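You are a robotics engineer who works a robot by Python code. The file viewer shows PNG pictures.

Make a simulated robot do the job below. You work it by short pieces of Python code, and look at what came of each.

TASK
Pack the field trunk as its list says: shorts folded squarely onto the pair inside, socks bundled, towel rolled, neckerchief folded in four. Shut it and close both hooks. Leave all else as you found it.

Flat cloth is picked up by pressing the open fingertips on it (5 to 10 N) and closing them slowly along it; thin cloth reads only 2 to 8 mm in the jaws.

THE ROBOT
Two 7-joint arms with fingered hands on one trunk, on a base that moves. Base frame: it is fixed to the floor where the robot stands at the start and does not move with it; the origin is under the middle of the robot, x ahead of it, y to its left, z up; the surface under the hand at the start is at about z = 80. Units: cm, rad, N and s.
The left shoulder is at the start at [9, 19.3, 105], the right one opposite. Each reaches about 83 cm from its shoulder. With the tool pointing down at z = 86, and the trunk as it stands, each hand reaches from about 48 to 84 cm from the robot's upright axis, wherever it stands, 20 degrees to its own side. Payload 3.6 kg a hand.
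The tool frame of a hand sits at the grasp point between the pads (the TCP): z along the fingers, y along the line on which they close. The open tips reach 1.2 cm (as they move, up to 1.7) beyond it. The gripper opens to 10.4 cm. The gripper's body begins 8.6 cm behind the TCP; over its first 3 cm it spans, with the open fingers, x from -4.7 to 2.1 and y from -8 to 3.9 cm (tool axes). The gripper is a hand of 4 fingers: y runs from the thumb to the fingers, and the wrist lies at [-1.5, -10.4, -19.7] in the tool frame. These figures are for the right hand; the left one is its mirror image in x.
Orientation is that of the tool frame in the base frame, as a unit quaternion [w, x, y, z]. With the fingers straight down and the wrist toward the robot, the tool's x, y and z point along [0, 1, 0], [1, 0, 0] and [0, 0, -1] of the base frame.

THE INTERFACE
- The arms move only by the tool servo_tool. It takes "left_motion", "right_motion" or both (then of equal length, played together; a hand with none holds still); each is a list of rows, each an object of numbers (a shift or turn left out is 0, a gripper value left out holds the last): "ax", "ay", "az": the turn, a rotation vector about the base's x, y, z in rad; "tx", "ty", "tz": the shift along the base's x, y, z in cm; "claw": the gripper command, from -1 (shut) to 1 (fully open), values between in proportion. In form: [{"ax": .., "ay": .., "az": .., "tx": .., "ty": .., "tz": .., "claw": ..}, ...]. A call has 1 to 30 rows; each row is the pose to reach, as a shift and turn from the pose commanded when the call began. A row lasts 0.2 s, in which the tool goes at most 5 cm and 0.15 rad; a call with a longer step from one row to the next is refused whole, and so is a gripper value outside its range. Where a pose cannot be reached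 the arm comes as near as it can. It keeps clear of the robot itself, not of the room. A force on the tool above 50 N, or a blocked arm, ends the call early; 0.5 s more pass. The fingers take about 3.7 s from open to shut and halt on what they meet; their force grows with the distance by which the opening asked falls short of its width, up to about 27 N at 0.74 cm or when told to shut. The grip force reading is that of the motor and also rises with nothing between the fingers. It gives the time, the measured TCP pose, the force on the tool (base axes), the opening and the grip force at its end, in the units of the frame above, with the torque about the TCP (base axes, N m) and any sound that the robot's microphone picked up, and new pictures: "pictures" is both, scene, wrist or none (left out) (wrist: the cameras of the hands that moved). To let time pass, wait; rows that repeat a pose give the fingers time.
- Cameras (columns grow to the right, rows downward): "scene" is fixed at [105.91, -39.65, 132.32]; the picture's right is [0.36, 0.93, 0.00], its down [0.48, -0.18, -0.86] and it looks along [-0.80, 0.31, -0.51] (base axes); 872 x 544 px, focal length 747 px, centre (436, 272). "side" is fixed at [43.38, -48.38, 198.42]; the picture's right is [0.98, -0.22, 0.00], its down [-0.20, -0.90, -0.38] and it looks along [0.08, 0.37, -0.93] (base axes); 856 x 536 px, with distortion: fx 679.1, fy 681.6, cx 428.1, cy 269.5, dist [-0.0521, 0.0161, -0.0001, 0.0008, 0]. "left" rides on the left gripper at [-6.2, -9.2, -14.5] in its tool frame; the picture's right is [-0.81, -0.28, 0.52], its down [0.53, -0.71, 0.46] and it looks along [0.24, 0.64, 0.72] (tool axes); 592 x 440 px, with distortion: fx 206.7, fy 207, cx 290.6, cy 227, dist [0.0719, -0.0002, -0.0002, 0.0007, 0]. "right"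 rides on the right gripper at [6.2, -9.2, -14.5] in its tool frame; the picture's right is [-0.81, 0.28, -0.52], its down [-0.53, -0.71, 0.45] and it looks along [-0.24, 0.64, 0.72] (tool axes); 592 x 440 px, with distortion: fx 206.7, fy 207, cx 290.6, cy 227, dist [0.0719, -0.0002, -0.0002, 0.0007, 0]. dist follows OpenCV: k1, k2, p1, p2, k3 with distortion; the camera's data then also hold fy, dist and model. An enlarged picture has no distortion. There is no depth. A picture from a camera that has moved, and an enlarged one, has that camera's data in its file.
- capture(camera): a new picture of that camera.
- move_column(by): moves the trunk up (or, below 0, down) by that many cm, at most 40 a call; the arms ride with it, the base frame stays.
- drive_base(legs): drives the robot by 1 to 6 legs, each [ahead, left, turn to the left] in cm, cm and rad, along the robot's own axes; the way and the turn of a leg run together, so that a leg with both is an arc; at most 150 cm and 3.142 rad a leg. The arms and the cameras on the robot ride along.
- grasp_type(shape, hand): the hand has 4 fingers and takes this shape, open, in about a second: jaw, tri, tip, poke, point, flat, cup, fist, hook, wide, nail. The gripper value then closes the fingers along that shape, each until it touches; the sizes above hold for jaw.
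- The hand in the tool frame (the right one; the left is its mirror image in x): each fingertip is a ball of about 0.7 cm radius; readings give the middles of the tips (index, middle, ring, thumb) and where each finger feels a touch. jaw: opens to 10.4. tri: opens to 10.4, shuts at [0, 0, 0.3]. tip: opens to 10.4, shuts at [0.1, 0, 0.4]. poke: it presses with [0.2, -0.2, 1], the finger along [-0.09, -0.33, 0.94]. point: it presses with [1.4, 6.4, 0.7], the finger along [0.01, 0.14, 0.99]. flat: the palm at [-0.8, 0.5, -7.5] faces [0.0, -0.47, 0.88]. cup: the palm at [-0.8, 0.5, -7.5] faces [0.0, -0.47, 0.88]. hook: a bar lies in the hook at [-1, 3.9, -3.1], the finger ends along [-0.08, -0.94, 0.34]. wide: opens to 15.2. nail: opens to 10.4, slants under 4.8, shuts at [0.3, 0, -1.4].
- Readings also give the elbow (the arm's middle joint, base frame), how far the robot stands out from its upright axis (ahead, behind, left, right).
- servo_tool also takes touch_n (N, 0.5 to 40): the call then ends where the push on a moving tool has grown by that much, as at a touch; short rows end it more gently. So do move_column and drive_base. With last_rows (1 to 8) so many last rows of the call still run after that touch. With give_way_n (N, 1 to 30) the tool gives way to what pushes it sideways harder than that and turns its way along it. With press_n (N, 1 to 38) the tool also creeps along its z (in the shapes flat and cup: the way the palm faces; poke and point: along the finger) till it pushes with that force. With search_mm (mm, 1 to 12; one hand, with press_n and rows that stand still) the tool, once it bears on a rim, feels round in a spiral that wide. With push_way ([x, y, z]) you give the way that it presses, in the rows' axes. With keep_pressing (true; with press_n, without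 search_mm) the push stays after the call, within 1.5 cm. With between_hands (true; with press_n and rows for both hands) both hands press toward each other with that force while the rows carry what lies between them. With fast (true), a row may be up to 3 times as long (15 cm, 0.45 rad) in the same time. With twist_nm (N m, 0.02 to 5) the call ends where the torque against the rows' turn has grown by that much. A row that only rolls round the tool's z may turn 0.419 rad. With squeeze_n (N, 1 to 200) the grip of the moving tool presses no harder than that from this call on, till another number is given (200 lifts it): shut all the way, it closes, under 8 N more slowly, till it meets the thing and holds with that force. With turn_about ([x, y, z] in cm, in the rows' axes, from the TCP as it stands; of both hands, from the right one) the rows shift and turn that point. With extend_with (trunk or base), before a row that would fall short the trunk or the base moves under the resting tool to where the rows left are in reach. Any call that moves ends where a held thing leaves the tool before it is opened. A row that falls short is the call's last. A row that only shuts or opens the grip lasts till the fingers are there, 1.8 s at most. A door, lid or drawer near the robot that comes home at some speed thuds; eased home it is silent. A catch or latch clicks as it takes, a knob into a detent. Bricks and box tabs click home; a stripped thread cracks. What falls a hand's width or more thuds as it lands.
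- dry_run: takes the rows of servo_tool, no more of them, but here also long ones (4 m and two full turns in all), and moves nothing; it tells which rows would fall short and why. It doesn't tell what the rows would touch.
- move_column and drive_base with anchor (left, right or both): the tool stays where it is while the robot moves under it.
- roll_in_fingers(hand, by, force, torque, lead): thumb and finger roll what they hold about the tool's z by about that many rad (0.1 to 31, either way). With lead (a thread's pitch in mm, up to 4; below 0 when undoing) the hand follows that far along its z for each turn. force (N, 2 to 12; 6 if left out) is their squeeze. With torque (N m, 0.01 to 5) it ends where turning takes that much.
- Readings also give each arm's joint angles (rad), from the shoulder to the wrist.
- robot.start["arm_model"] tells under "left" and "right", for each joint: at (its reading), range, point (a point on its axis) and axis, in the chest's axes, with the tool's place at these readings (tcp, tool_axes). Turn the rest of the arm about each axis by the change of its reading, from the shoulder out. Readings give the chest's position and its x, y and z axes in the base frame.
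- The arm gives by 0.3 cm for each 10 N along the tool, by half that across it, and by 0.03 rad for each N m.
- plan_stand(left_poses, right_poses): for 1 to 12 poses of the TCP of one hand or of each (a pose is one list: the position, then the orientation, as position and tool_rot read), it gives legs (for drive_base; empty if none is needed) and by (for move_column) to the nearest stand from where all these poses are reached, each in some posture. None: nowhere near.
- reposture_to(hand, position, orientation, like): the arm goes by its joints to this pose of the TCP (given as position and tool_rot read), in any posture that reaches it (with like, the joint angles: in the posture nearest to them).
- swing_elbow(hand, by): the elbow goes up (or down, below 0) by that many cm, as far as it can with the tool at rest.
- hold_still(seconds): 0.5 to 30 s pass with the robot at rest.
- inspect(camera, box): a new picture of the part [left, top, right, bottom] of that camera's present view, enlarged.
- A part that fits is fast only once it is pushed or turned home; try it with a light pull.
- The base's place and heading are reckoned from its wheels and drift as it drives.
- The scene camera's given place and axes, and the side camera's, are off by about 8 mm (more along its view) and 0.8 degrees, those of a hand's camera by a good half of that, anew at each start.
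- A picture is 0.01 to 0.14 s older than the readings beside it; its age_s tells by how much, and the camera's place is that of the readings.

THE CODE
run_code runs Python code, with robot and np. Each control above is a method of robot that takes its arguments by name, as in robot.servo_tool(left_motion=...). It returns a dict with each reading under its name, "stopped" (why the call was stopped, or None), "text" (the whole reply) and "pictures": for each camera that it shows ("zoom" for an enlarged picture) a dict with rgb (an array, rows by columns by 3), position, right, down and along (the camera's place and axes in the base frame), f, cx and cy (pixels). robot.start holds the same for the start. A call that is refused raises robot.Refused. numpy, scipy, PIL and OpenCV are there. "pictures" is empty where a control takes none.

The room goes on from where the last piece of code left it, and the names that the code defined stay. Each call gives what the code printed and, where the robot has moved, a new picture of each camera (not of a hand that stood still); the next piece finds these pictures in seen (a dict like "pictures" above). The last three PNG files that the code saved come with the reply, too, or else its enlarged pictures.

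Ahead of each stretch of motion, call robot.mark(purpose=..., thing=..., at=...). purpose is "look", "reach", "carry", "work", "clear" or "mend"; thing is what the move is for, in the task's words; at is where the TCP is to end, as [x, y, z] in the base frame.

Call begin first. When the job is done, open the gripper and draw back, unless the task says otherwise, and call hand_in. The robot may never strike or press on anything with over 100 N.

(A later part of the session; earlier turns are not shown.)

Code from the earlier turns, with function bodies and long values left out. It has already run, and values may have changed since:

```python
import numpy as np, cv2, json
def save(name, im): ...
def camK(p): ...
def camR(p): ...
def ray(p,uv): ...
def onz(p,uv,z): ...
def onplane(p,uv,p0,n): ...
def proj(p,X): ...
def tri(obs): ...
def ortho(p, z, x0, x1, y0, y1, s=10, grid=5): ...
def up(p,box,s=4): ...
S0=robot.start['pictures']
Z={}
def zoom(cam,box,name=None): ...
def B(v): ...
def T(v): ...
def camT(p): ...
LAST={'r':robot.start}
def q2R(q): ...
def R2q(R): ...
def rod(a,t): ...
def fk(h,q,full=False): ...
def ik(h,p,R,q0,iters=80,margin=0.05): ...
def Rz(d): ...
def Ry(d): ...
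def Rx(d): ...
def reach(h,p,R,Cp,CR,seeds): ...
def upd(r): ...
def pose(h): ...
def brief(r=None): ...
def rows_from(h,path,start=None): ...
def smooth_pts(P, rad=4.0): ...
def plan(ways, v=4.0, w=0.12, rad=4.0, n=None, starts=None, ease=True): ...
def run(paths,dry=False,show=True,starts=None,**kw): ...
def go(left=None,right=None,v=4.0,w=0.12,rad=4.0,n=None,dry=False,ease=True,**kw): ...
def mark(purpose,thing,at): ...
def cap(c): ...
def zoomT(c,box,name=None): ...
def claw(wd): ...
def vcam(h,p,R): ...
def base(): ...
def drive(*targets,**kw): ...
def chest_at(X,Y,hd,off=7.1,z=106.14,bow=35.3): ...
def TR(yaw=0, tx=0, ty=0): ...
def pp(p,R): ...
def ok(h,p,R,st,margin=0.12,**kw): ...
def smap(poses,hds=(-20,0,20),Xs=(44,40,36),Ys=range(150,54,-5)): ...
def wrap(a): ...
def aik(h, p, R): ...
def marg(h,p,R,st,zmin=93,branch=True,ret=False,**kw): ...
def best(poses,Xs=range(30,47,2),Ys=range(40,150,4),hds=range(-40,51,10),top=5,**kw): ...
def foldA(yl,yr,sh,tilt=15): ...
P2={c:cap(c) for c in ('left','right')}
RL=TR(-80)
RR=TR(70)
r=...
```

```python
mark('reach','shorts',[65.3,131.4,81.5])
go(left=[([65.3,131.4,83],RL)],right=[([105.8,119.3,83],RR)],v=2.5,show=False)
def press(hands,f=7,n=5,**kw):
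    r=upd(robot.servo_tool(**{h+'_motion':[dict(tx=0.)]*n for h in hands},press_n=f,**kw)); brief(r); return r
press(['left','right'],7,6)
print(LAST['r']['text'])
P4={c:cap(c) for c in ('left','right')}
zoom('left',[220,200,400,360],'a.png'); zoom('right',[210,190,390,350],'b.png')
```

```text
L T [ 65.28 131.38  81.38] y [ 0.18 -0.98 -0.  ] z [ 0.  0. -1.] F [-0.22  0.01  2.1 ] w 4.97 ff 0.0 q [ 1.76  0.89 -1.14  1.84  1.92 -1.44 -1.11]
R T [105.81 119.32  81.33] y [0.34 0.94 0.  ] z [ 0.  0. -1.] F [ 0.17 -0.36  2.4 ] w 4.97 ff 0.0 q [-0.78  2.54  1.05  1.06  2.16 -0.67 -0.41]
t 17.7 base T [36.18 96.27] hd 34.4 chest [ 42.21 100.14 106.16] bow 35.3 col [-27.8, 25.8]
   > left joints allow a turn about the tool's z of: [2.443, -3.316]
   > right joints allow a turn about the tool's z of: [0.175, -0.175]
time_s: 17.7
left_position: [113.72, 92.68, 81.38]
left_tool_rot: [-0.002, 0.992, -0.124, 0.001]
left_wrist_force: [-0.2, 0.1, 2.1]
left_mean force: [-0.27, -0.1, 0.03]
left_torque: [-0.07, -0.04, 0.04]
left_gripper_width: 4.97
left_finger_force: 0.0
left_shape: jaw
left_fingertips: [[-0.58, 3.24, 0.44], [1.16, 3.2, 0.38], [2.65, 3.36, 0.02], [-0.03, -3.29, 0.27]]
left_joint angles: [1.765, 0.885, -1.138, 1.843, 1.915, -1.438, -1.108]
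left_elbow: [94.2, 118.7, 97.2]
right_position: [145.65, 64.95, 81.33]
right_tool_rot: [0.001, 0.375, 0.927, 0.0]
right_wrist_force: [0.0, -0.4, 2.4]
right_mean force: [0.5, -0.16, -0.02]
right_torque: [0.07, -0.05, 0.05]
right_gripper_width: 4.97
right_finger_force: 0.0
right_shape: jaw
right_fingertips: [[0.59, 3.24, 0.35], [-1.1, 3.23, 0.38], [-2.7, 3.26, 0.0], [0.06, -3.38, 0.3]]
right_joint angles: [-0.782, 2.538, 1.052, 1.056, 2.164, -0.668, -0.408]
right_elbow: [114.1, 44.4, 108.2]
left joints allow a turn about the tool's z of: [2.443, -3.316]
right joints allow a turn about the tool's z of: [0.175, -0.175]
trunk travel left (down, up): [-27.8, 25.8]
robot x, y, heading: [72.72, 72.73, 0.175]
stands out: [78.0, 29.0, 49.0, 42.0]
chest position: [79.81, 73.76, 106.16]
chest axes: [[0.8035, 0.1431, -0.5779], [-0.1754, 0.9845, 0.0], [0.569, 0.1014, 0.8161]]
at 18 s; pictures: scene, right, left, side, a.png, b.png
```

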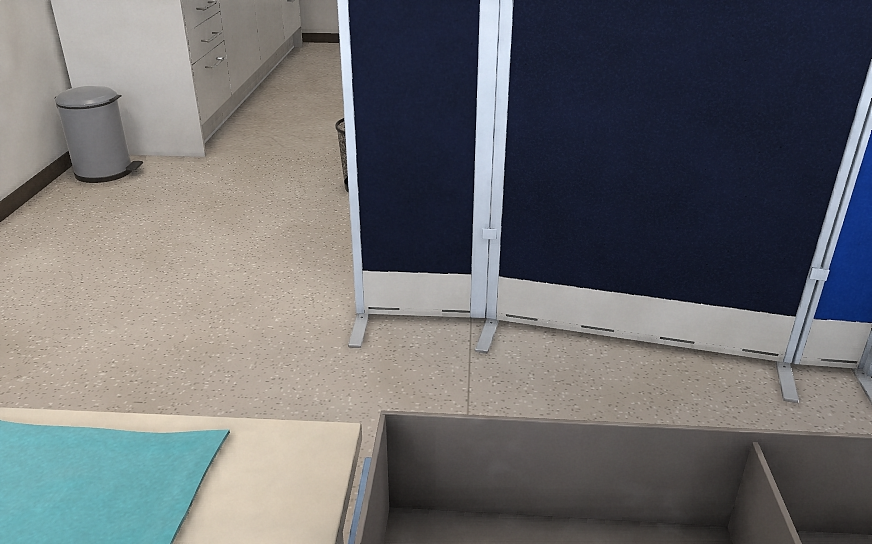

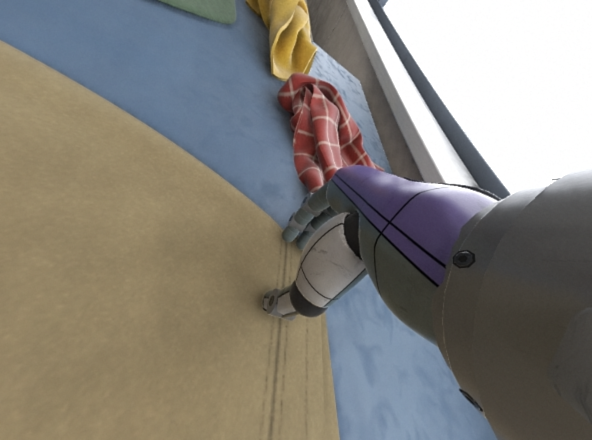

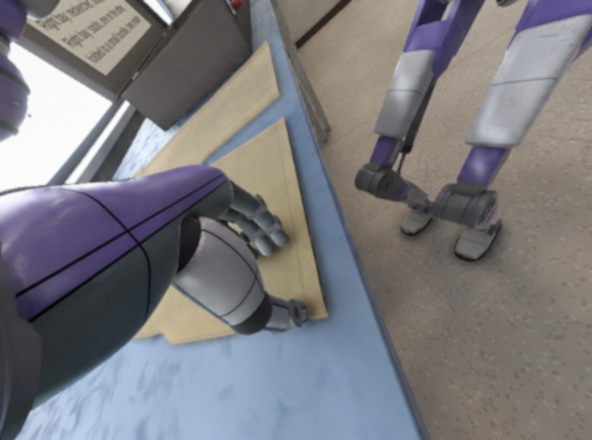

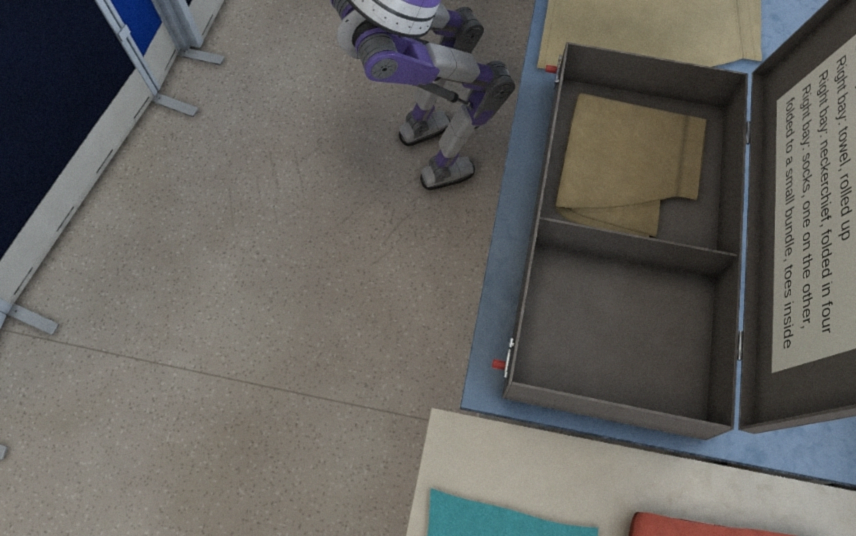

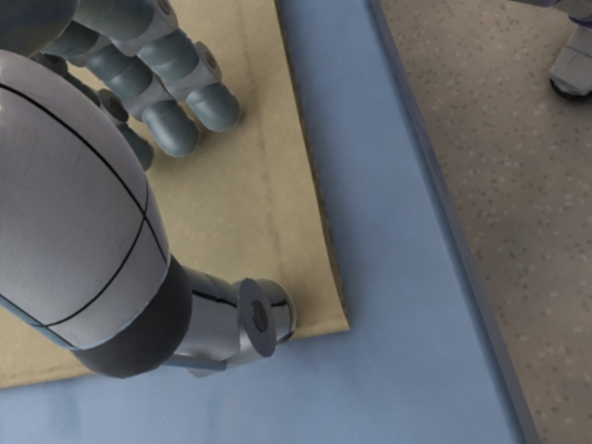

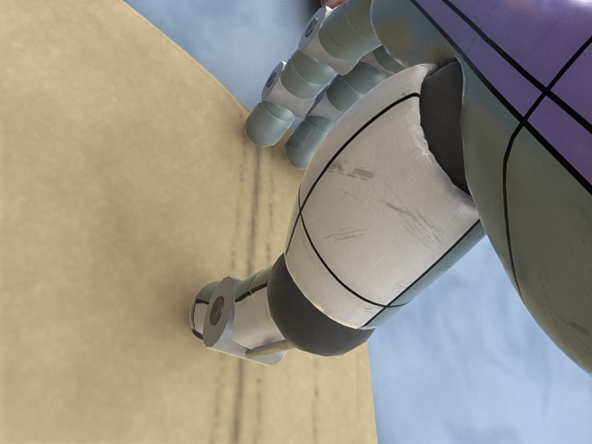

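```python
def pinch(spec,f=7,npre=4,step=0.42,npost=2,**kw):
    # spec: {hand: s}  s=+1: fingers stay put, -1: thumb stays put, 0: both move
    mot={}
    w0=max(LAST['r'][h+'_gripper_width'] for h in spec); n=int(np.ceil((w0-1.3)/step))
    for h,s in spec.items():
        p,R=pose(h); w=LAST['r'][h+'_gripper_width']; y=R[:,1].copy(); y[2]=0; y/=np.linalg.norm(y)
        ws=list(np.linspace(w,1.3,n+1)[1:]); cl=[claw(x) for x in ws]
        ws+= [0.9,0.55]+[0.55]*npost; cl+=[-1]*(2+npost)
        rows=[dict(tx=0.)]*npre
        for x,c in zip(ws,cl):
            d=B(y*s*(w-x)/2); rows=rows+[dict(tx=float(d[0]),ty=float(d[1]),claw=float(c))]
        mot[h+'_motion']=rows
    r=upd(robot.servo_tool(**mot,press_n=f,**kw)); brief(r); return r
mark('reach','shorts',[65.7,129.2,81.2])
pinch({'left':1,'right':-1},f=7,npre=5)
print(LAST['r']['left_fingertips'],LAST['r']['right_fingertips'])
zoom('left',[200,190,380,350],'a.png'); zoom('right',[200,180,380,340],'b.png')
```

```text
L T [ 65.61 129.15  81.27] y [ 0.17 -0.98 -0.  ] z [ 0.  0. -1.] F [-1.43  0.01  8.2 ] w 0.91 ff 26.8 q [ 1.76  0.85 -1.14  1.89  1.89 -1.41 -1.04]
R T [105.14 117.34  81.2 ] y [0.34 0.94 0.01] z [ 0.    0.01 -1.  ] F [2.05 1.04 7.  ] w 0.94 ff 26.9 q [-0.75  2.46  1.02  1.17  2.13 -0.63 -0.38]
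t 21.8 base T [36.18 96.27] hd 34.4 chest [ 42.14 100.12 106.16] bow 35.3 col [-27.8, 25.8]
   > left joints allow a turn about the tool's z of: [2.443, -3.316]
   > right joints allow a turn about the tool's z of: [0.175, -0.349]
[[-0.42, 1.17, 0.24], [1.08, 1.05, 0.33], [2.72, 1.06, 0.15], [-0.05, -0.15, 0.0]] [[0.73, 1.14, 0.32], [-1.16, 1.13, 0.25], [-2.7, 0.83, 0.01], [0.06, -0.21, -0.12]]
at 22 s; pictures: scene, right, left, side, a.png, b.png
```

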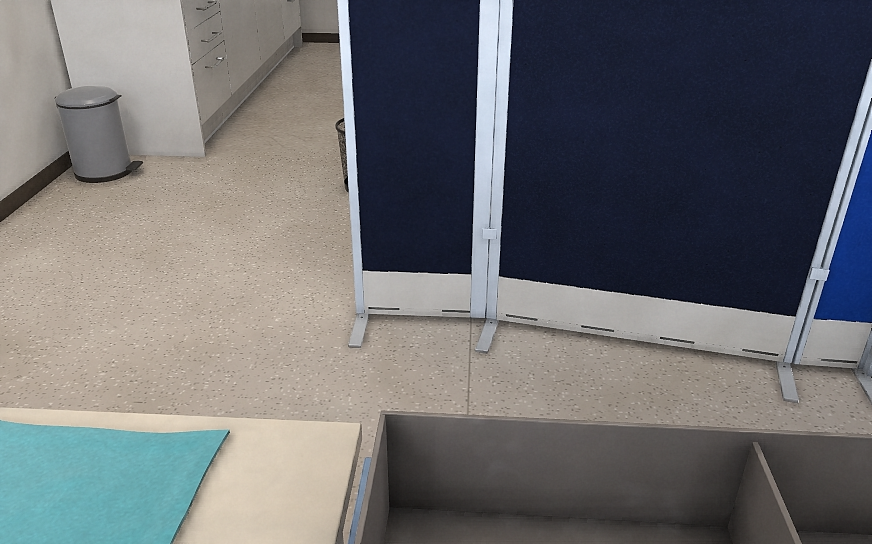

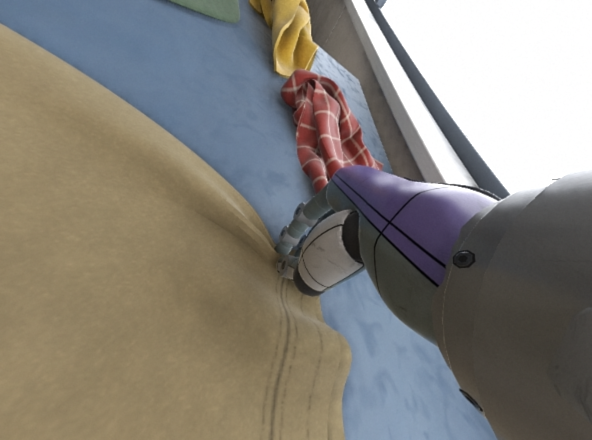

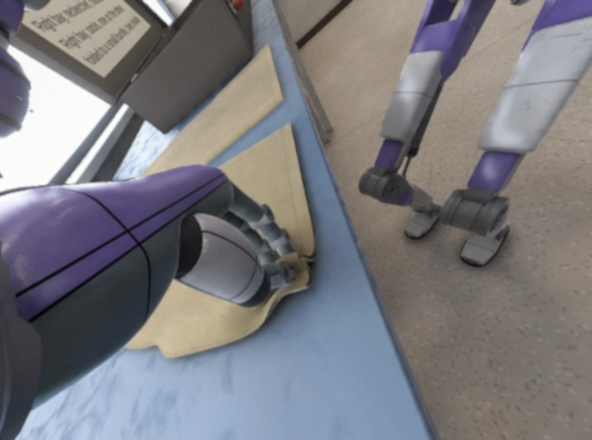

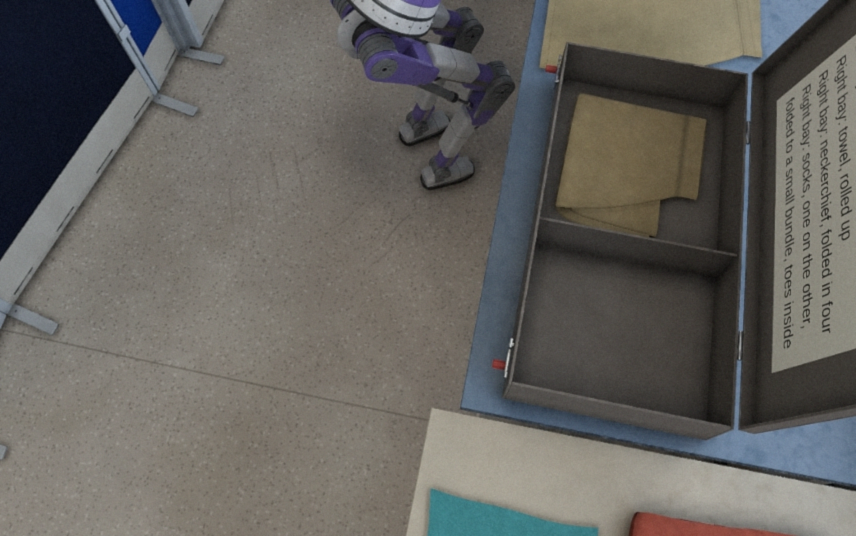

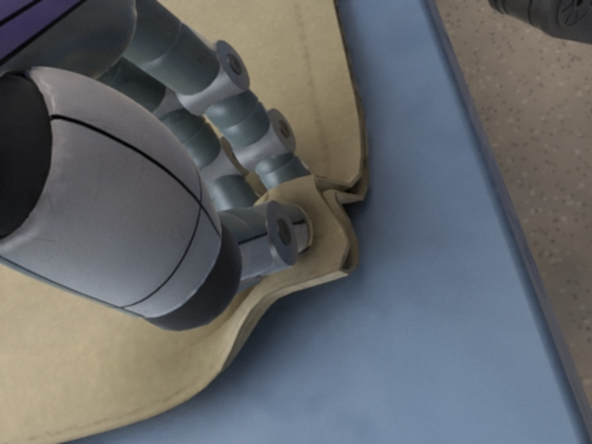

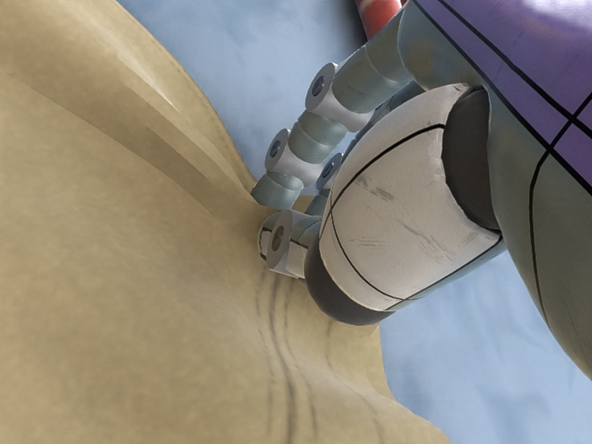

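```python
for sh in (20,22,24):
    st=(36.2,96.3-sh,34.4)
    print(sh,marg('left',[65.6,78.5,82.5],TR(-80,15),st),marg('left',[65.6,78.5,82.5],TR(-80,0),st),marg('right',[105.1,90.3,82.5],TR(70,15),st))
mark('work','shorts',[65.6,115.5,98.5])
go(left=[([65.6,127,89],RL),([65.6,115.5,98.5],RL)],right=[([105.1,117,84.5],RR),([105.1,115,88.7],RR)],v=2.2,rad=6)
P5={c:cap(c) for c in ('left','right')}
```

```text
20 0.3907984861113494 0.36677075557712957 1.0297739904013476
22 0.40267097690598996 0.3498619245604897 1.0037088614196548
24 0.37782257478032877 0.3376444082756205 0.9724712749429133
L T [ 65.69 115.53  98.13] y [ 0.18 -0.98 -0.  ] z [-0.01 -0.   -1.  ] F [ 0.66 -0.25 -1.1 ] w 0.55 ff 26.7 q [ 2.12  0.56 -1.05  2.04  2.05 -1.45 -0.43]
R T [105.04 114.88  88.09] y [ 0.34  0.94 -0.01] z [-0.01 -0.01 -1.  ] F [-0.22  0.01 -0.9 ] w 0.14 ff 27.1 q [-0.59  2.39  1.02  1.24  2.13 -0.77 -0.34]
t 25.4 base T [36.18 96.27] hd 34.4 chest [ 42.25 100.17 106.14] bow 35.3 col [-27.8, 25.8]
   > left joints allow a turn about the tool's z of: [2.618, -1.745]
   > right joints allow a turn about the tool's z of: [1.396, -0.524]
at 26 s; pictures: scene, right, left, side
```

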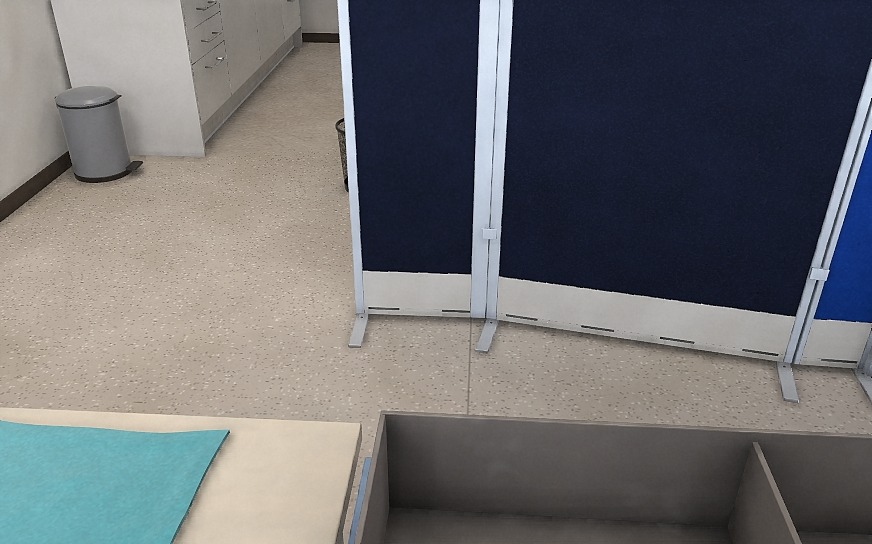

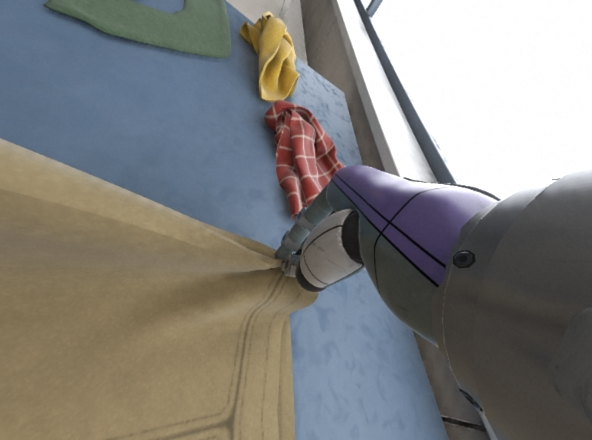

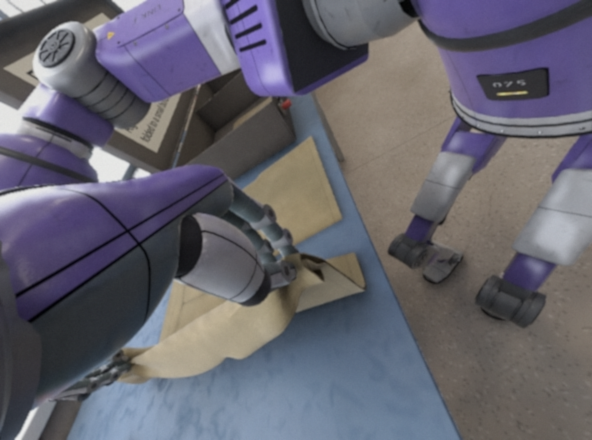

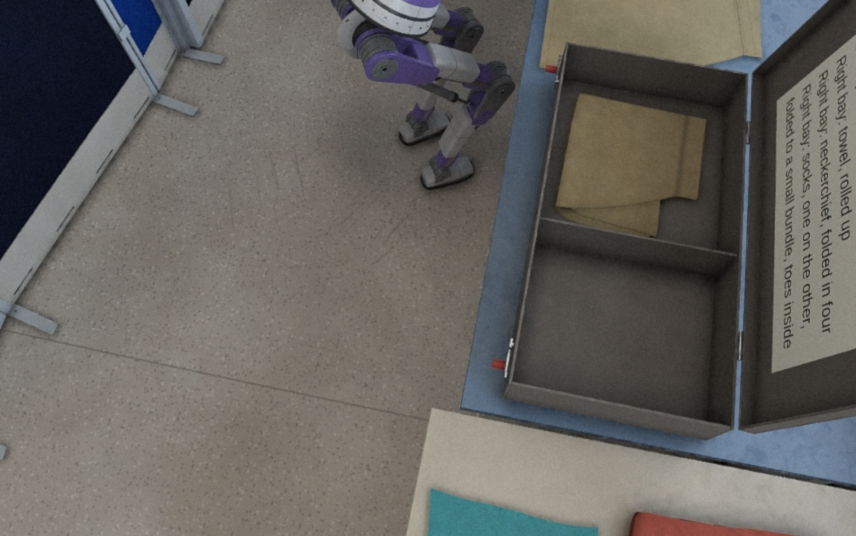

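```python
mark('work','shorts',[65.6,94.5,98.2])
drive((36.2,75.3,34.4))
P6={c:cap(c) for c in ('left','right')}
save('a.png',ortho(P6['left'],80.4,55,120,60,140,s=10,grid=5))
save('b.png',ortho(P6['right'],80.4,60,125,65,145,s=10,grid=5))
```

```text
legs [[-11.838, -17.315, -0.0]]
L T [65.78 94.34 98.1 ] y [ 0.17 -0.99  0.  ] z [-0.01 -0.   -1.  ] F [ 0.26 -0.1  -1.3 ] w 0.55 ff 26.8 q [ 2.12  0.56 -1.05  2.04  2.05 -1.45 -0.43]
R T [105.11  93.5   88.07] y [ 0.35  0.94 -0.01] z [-0.01 -0.01 -1.  ] F [ 0.23  0.21 -1.1 ] w 0.14 ff 27.1 q [-0.59  2.39  1.02  1.24  2.13 -0.77 -0.34]
t 28.3 base T [36.47 74.75] hd 34.4 chest [ 42.26  79.06 106.13] bow 35.4 col [-27.8, 25.8]
at 29 s; pictures: scene, right, left, side, a.png, b.png
```

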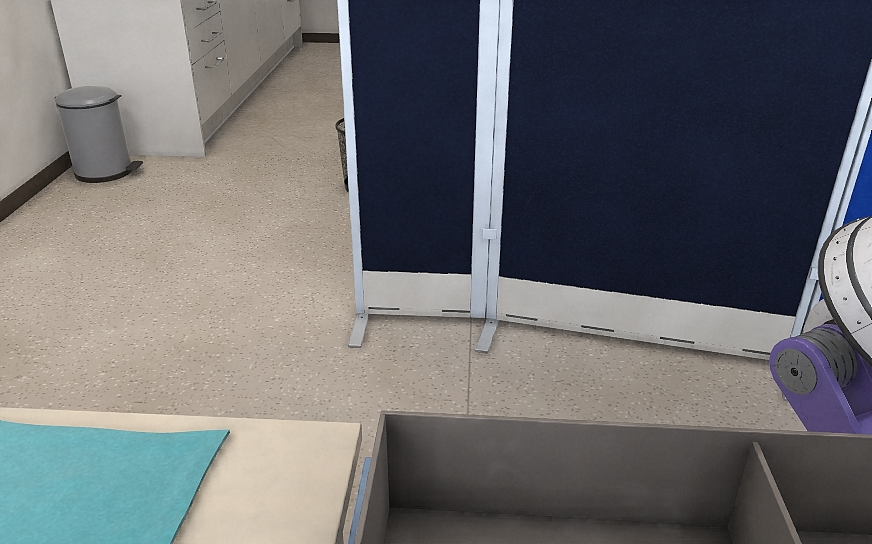

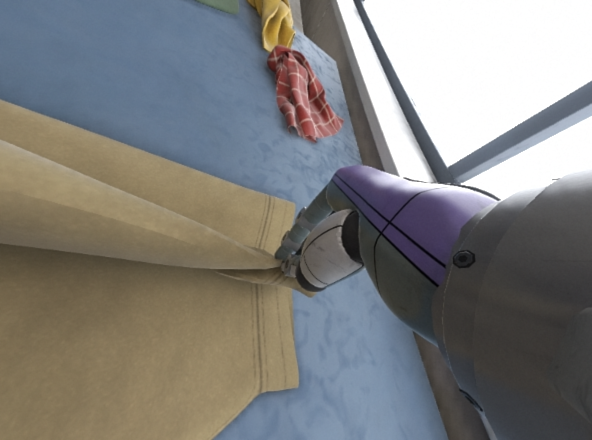

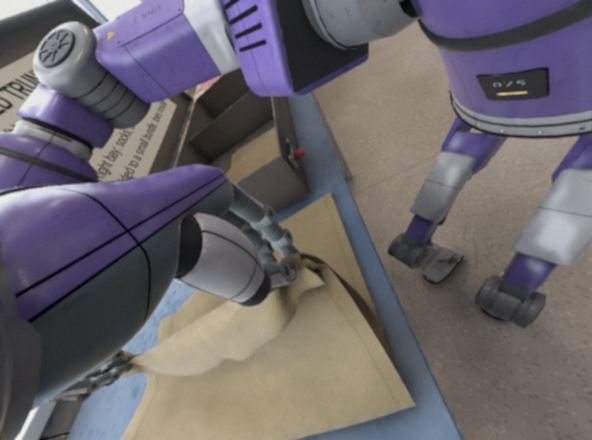

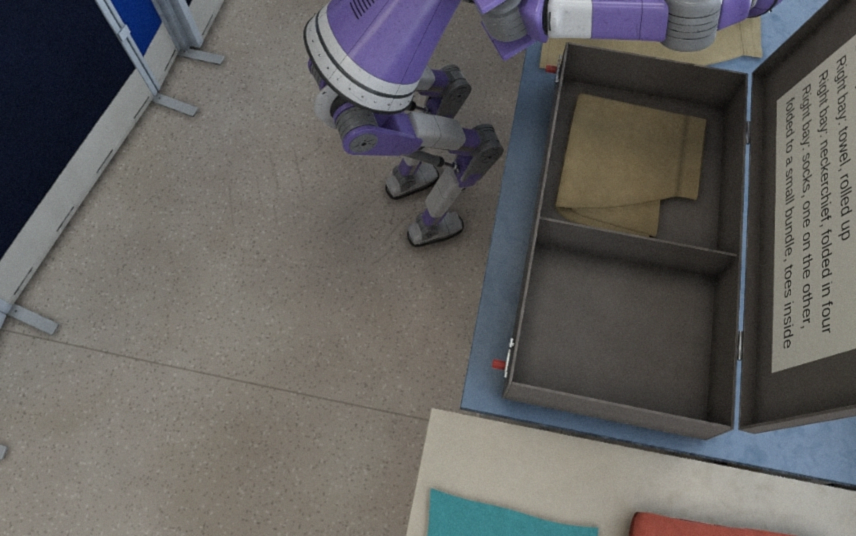

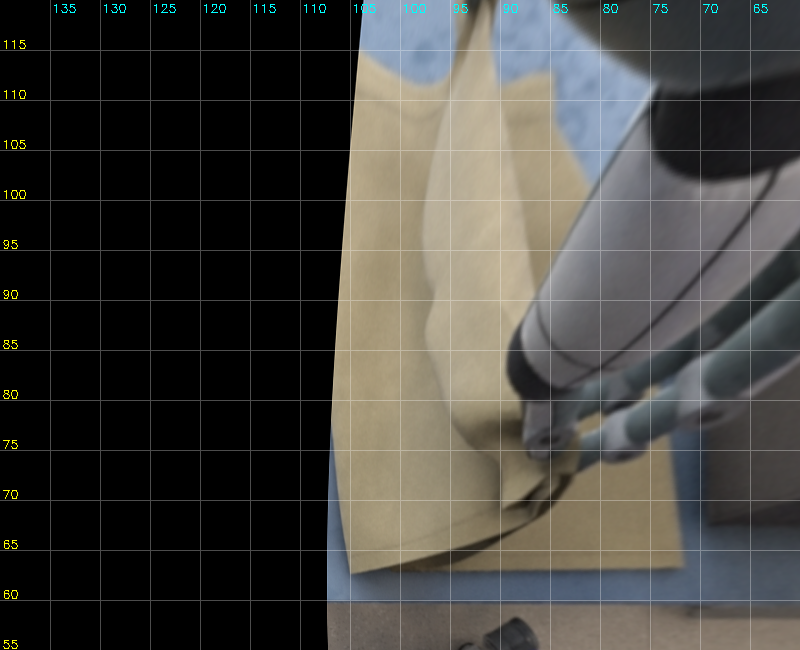

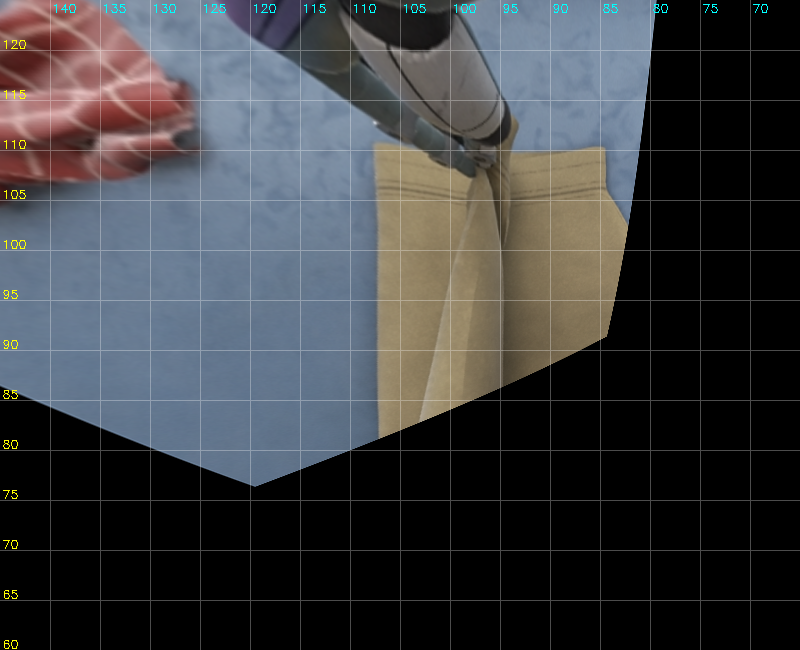

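```python
zoom('left',[110,220,430,440],'a.png'); zoom('right',[200,170,360,330],'b.png'); zoom('left',[260,220,420,420],'c.png')
```

```text
at 29 s; pictures: a.png, b.png, c.png
```

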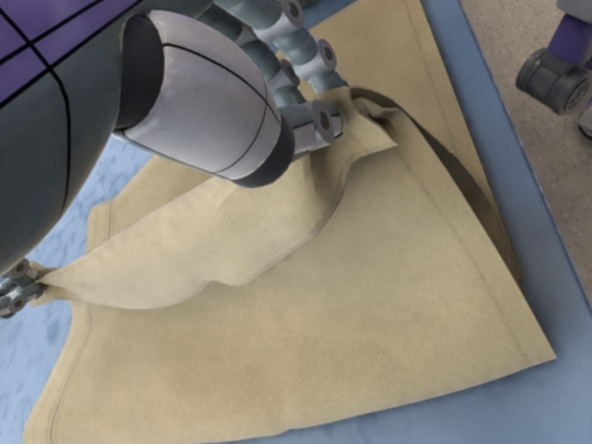

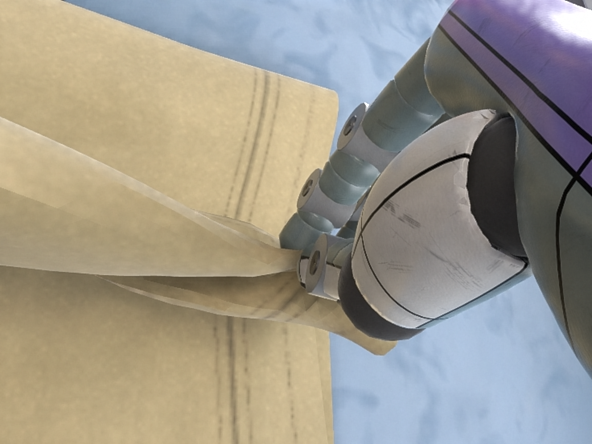

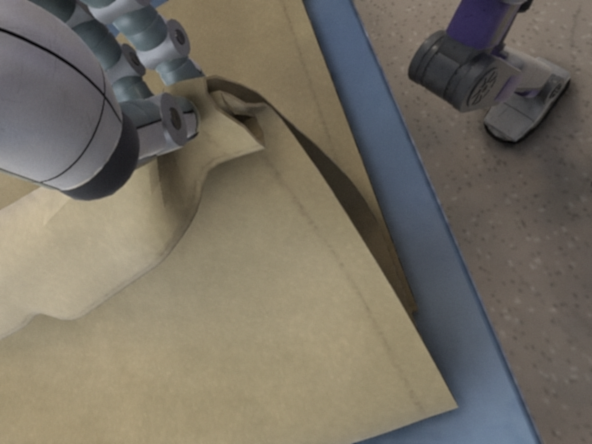

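```python
mark('work','shorts',[65.6,79.5,84.5])
RL2=TR(-80,10);RR2=TR(70,10)
go(left=[([65.7,84,91],TR(-80,6)),([65.6,79.5,84.5],RL2)],right=[([105.2,89.5,86.5],TR(70,6)),([105.3,87.3,84],RR2)],v=2,rad=6)
P7={c:cap(c) for c in ('left','right')}
save('a.png',ortho(P7['left'],80.8,55,120,60,120,s=10,grid=5))
save('b.png',ortho(P7['right'],80.8,60,125,65,125,s=10,grid=5))
```

```text
L T [65.59 79.39 84.49] y [ 0.17 -0.97 -0.17] z [-0.    0.17 -0.98] F [ 0.2   0.53 -0.3 ] w 0.58 ff 26.8 q [ 2.06  0.12 -1.45  2.15  1.49 -1.25  0.01]
R T [105.27  87.24  84.06] y [0.35 0.92 0.16] z [-0.    0.17 -0.99] F [ 0.05  0.13 -0.9 ] w 0.14 ff 27.2 q [-0.72  2.11  1.1   1.4   2.21 -0.61 -0.57]
t 31.6 base T [36.47 74.71] hd 34.3 chest [ 42.25  78.97 106.22] bow 35.3 col [-27.8, 25.8]
   > left joints allow a turn about the tool's z of: [1.745, -1.047]
   > right joints allow a turn about the tool's z of: [0.175, -0.873]
at 32 s; pictures: scene, right, left, side, a.png, b.png
```

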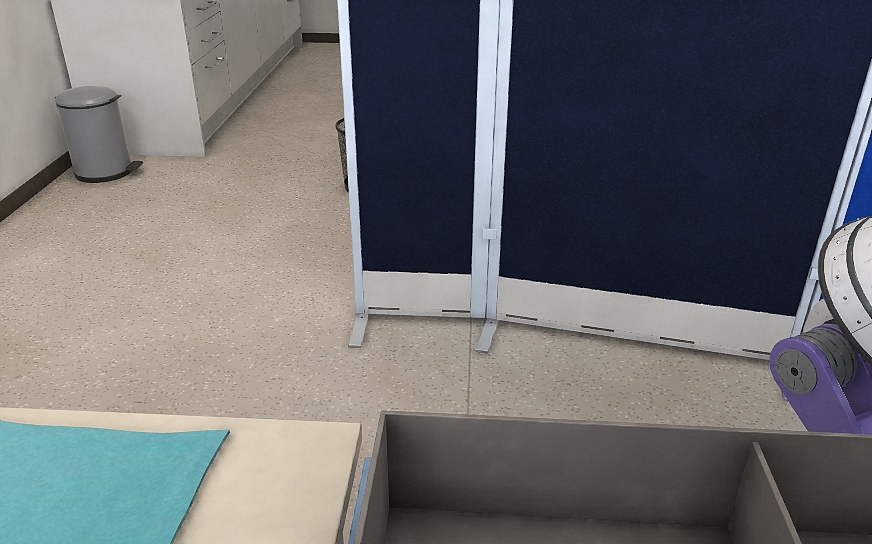

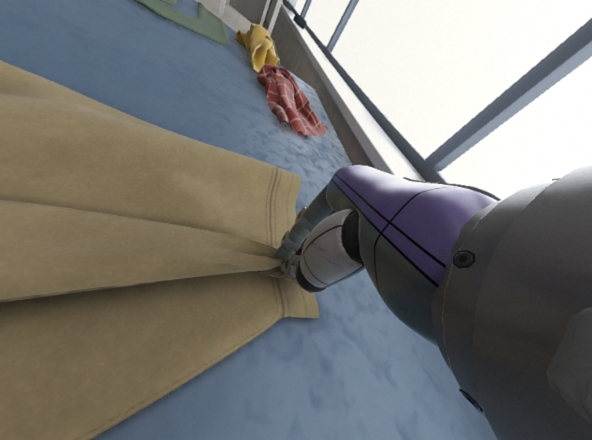

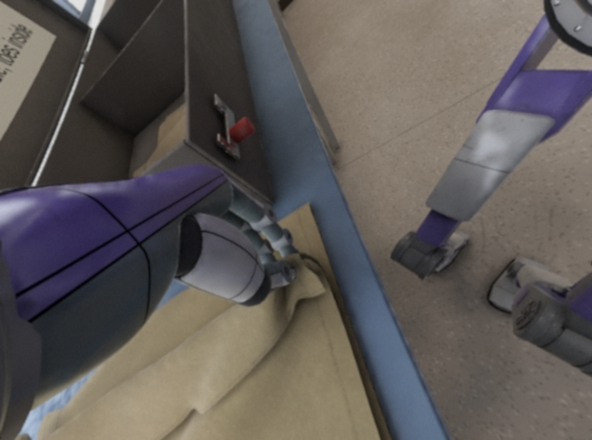

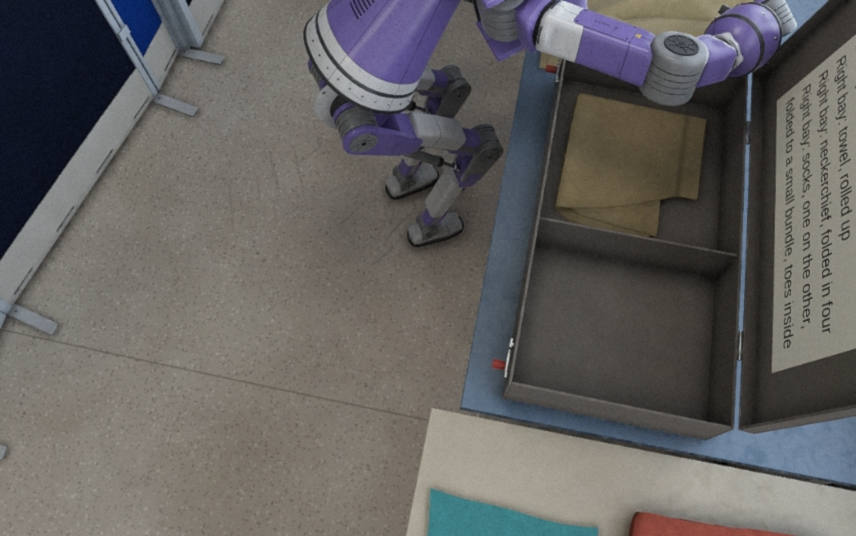

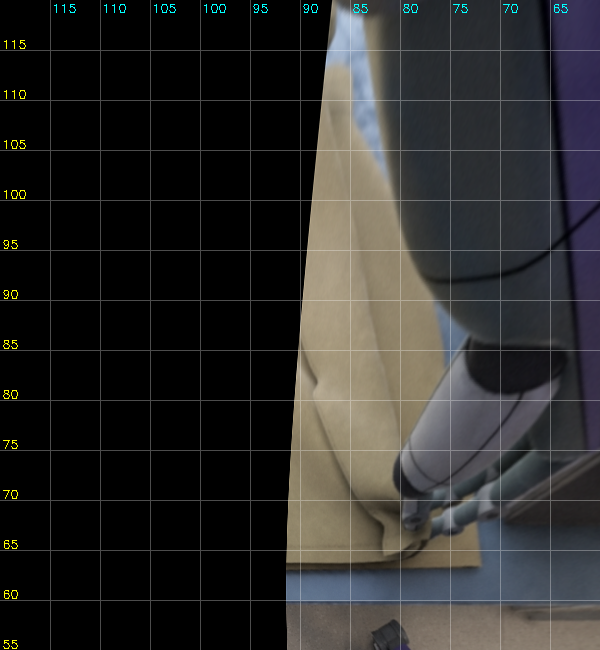

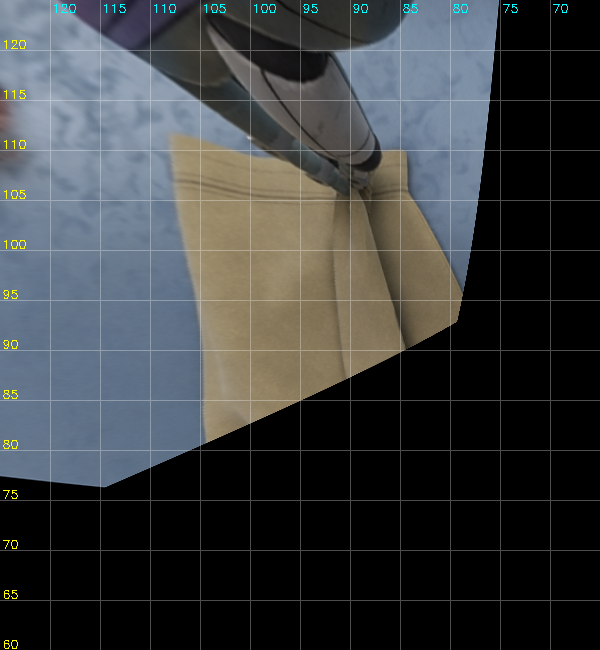

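```python
zoom('side',[530,0,810,110],'a.png'); zoom('right',[220,150,380,340],'b.png'); zoom('left',[230,190,400,360],'c.png')
```

```text
at 32 s; pictures: a.png, b.png, c.png
```

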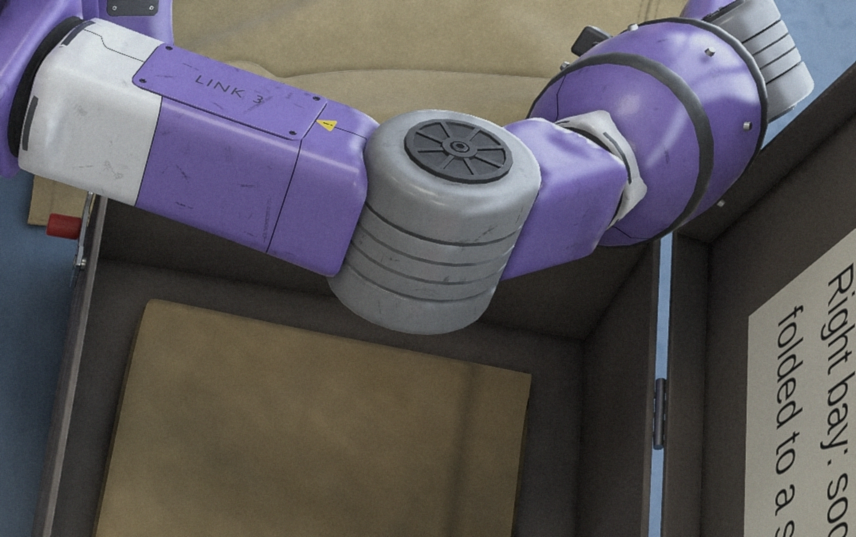

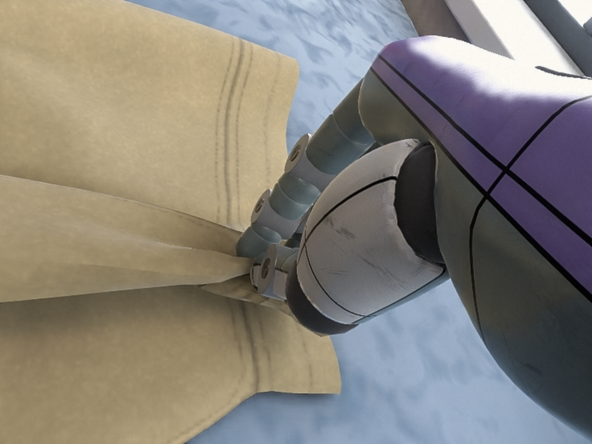

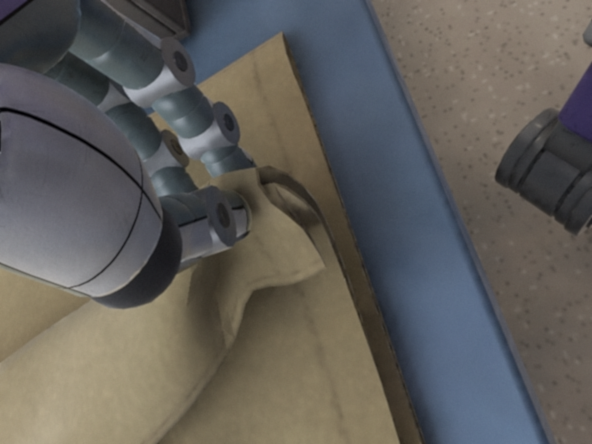

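```python
sd=cap('side'); s0=camT(S0['side'])
d=np.abs(sd['rgb'].astype(int)-s0['rgb'].astype(int)).sum(2); save('a.png',np.clip(d*2,0,255).astype(np.uint8))
z1=camT(Z['s1']); z2=camT(Z['s2'])
for uv in ((638,149),(790,2)): print('lid left rim',onplane(z1,uv,[0,70,0],[0,1,0]))
for uv in ((646,352),(856,312)): print('lid right rim',onplane(z2,uv,[0,0.3,0],[0,1,0]))
for uv in ((667,359),(856,331)): print('lid right back',onplane(z2,uv,[0,0.3,0],[0,1,0]))
p,R=pose('right'); w=p+R@np.array([-1.5,-10.4,-19.7]); print(w,T(LAST['r']['right_elbow']),proj(sd,[w]))
print(LAST['r']['right_torque'])
```

```text
lid left rim [104.38  70.    91.83]
lid left rim [108.14  70.   111.94]
lid right rim [104.02   0.3   91.39]
lid right rim [108.75   0.3  115.82]
lid right back [106.4    0.3   90.36]
lid right back [111.48   0.3  111.15]
[103.14  73.74 101.71] [ 83.69  53.23 108.1 ] [[770.09  21.61]]
[0.03, 0.06, 0.07]
at 32 s; pictures: a.png
```

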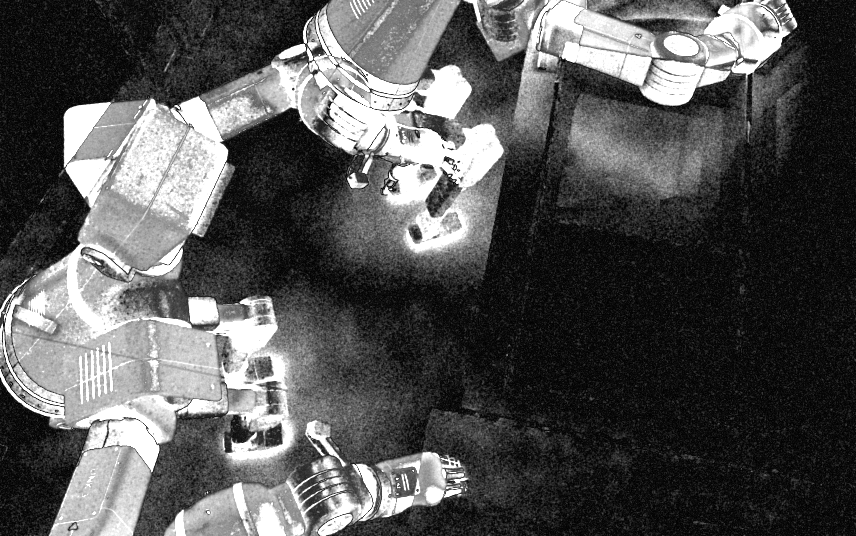

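```python
mark('work','shorts',[65.6,79.3,83.2])
go(left=[([65.6,79.3,83.2],TR(-80,4))],right=[([105.3,87.0,83.0],TR(70,0))],v=1,w=0.06,show=False)
mark('clear','shorts',[68,84,95])
go(left=[(None,None,claw(4))],right=[(None,None,claw(4))],n=1,show=False)
go(left=[([65.8,79.5,89],TR(-80)),([68,86,96],TR(-65))],right=[([104.5,88,89],TR(65)),([100,92,96],TR(50))],v=3)
P8={c:cap(c) for c in ('left','right','side')}
save('a.png',ortho(P8['left'],80.8,55,120,60,120,s=10,grid=5))
save('b.png',ortho(P8['right'],80.8,60,125,65,125,s=10,grid=5))
zoom('side',[530,0,810,110],'c.png');
```

```text
L T [67.94 86.02 96.01] y [ 0.43 -0.9  -0.  ] z [-0.  0. -1.] F [-0.41 -0.3  -0.4 ] w 4.01 ff 0.1 q [ 2.17  0.38 -1.17  2.15  1.74 -1.27  0.07]
R T [99.95 92.   95.99] y [0.64 0.77 0.  ] z [-0.  0. -1.] F [ 0.23  0.21 -0.5 ] w 4.01 ff 0.0 q [-0.2   2.36  0.8   1.62  1.81 -0.78  0.44]
t 36.5 base T [36.47 74.71] hd 34.3 chest [ 42.26  78.97 106.12] bow 35.3 col [-27.8, 25.8]
   > left joints allow a turn about the tool's z of: [2.967, -1.571]
   > right joints allow a turn about the tool's z of: [1.222, -1.222]
at 36 s; pictures: scene, right, left, side, a.png, b.png, c.png
```

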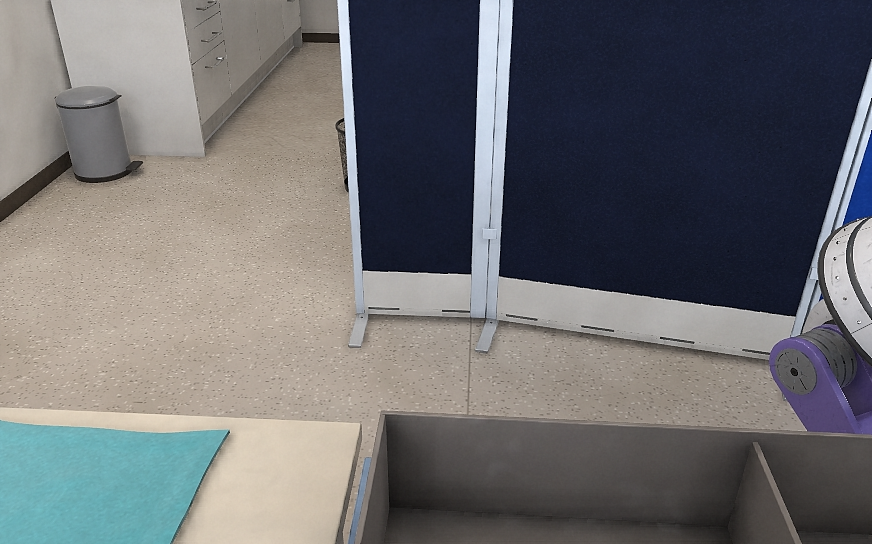

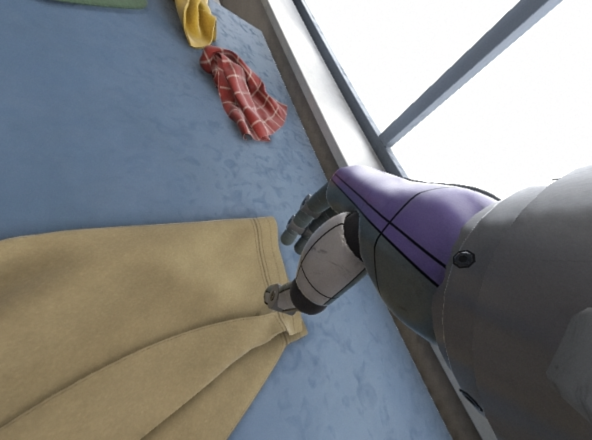

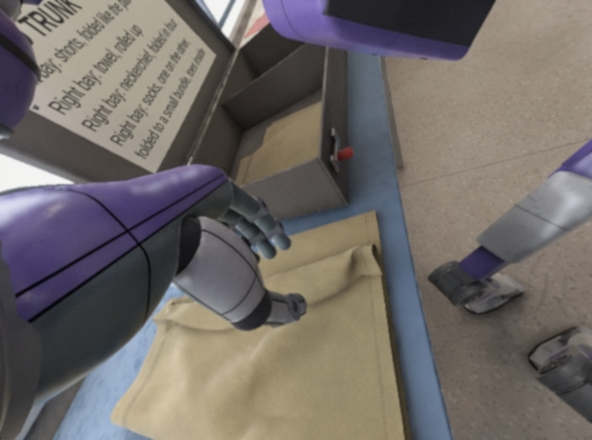

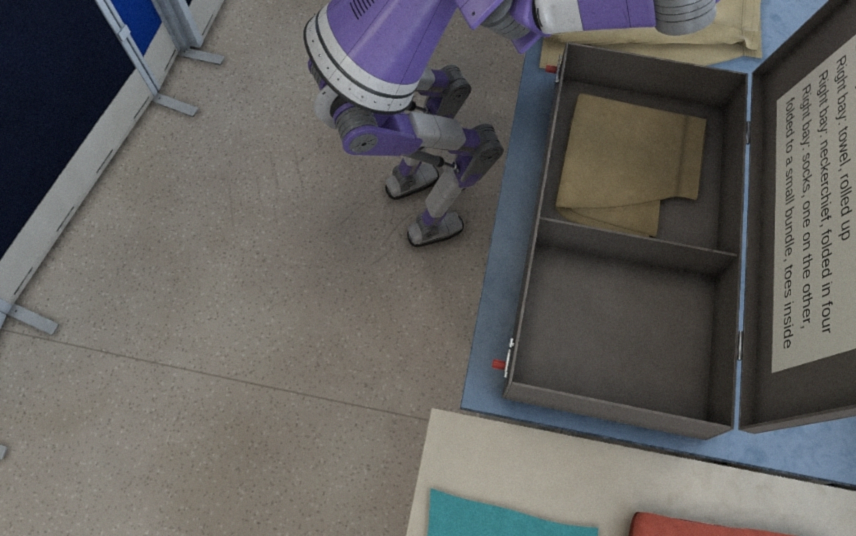

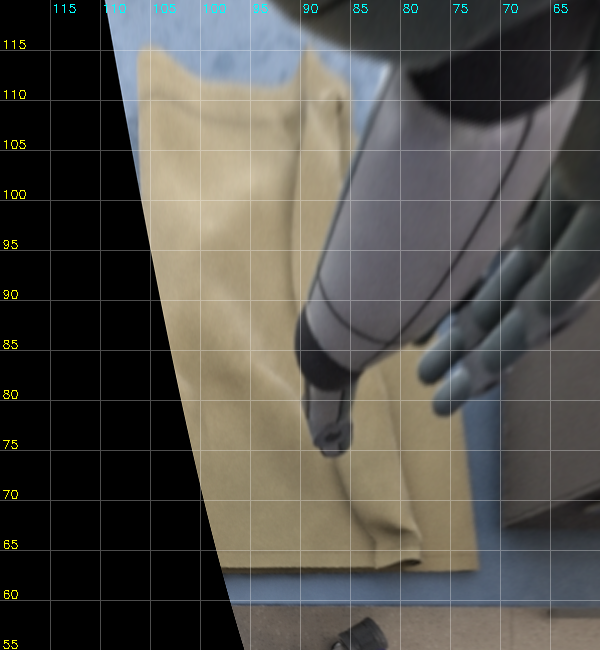

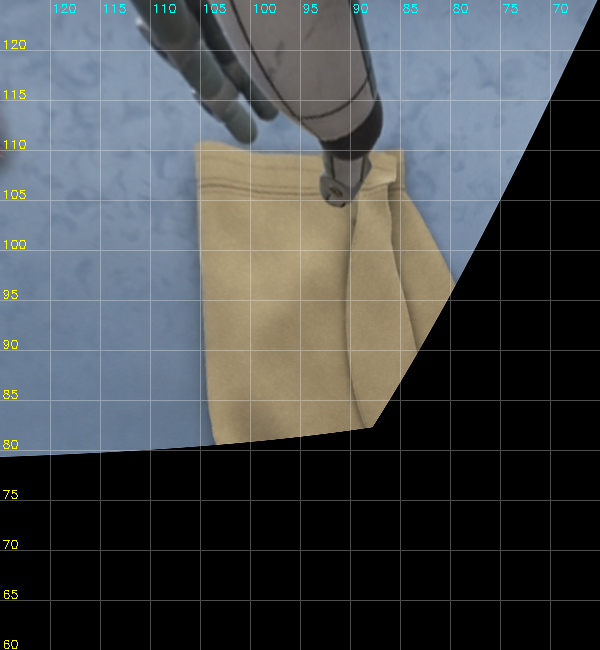

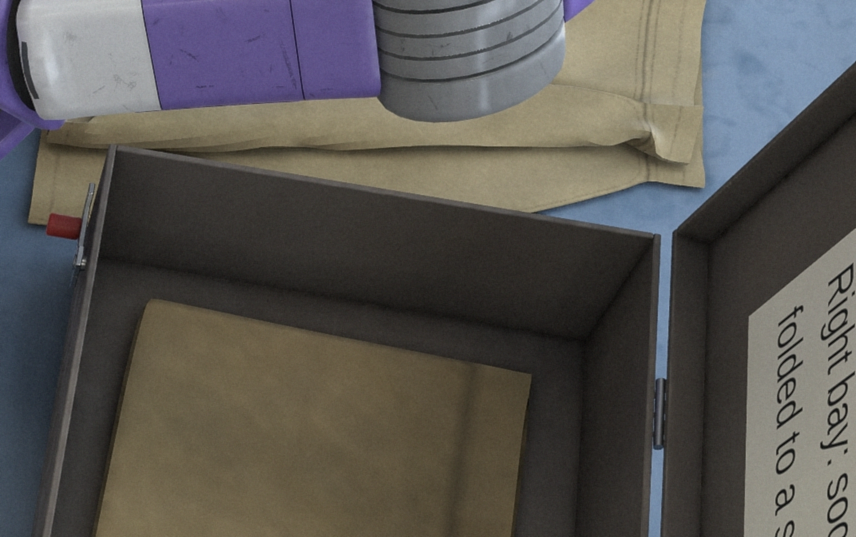

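```python
zoom('left',[270,200,430,340],'a.png'); zoom('right',[0,280,320,440],'b.png'); zoom('left',[100,270,320,440],'c.png');
```

```text
at 36 s; pictures: a.png, b.png, c.png
```

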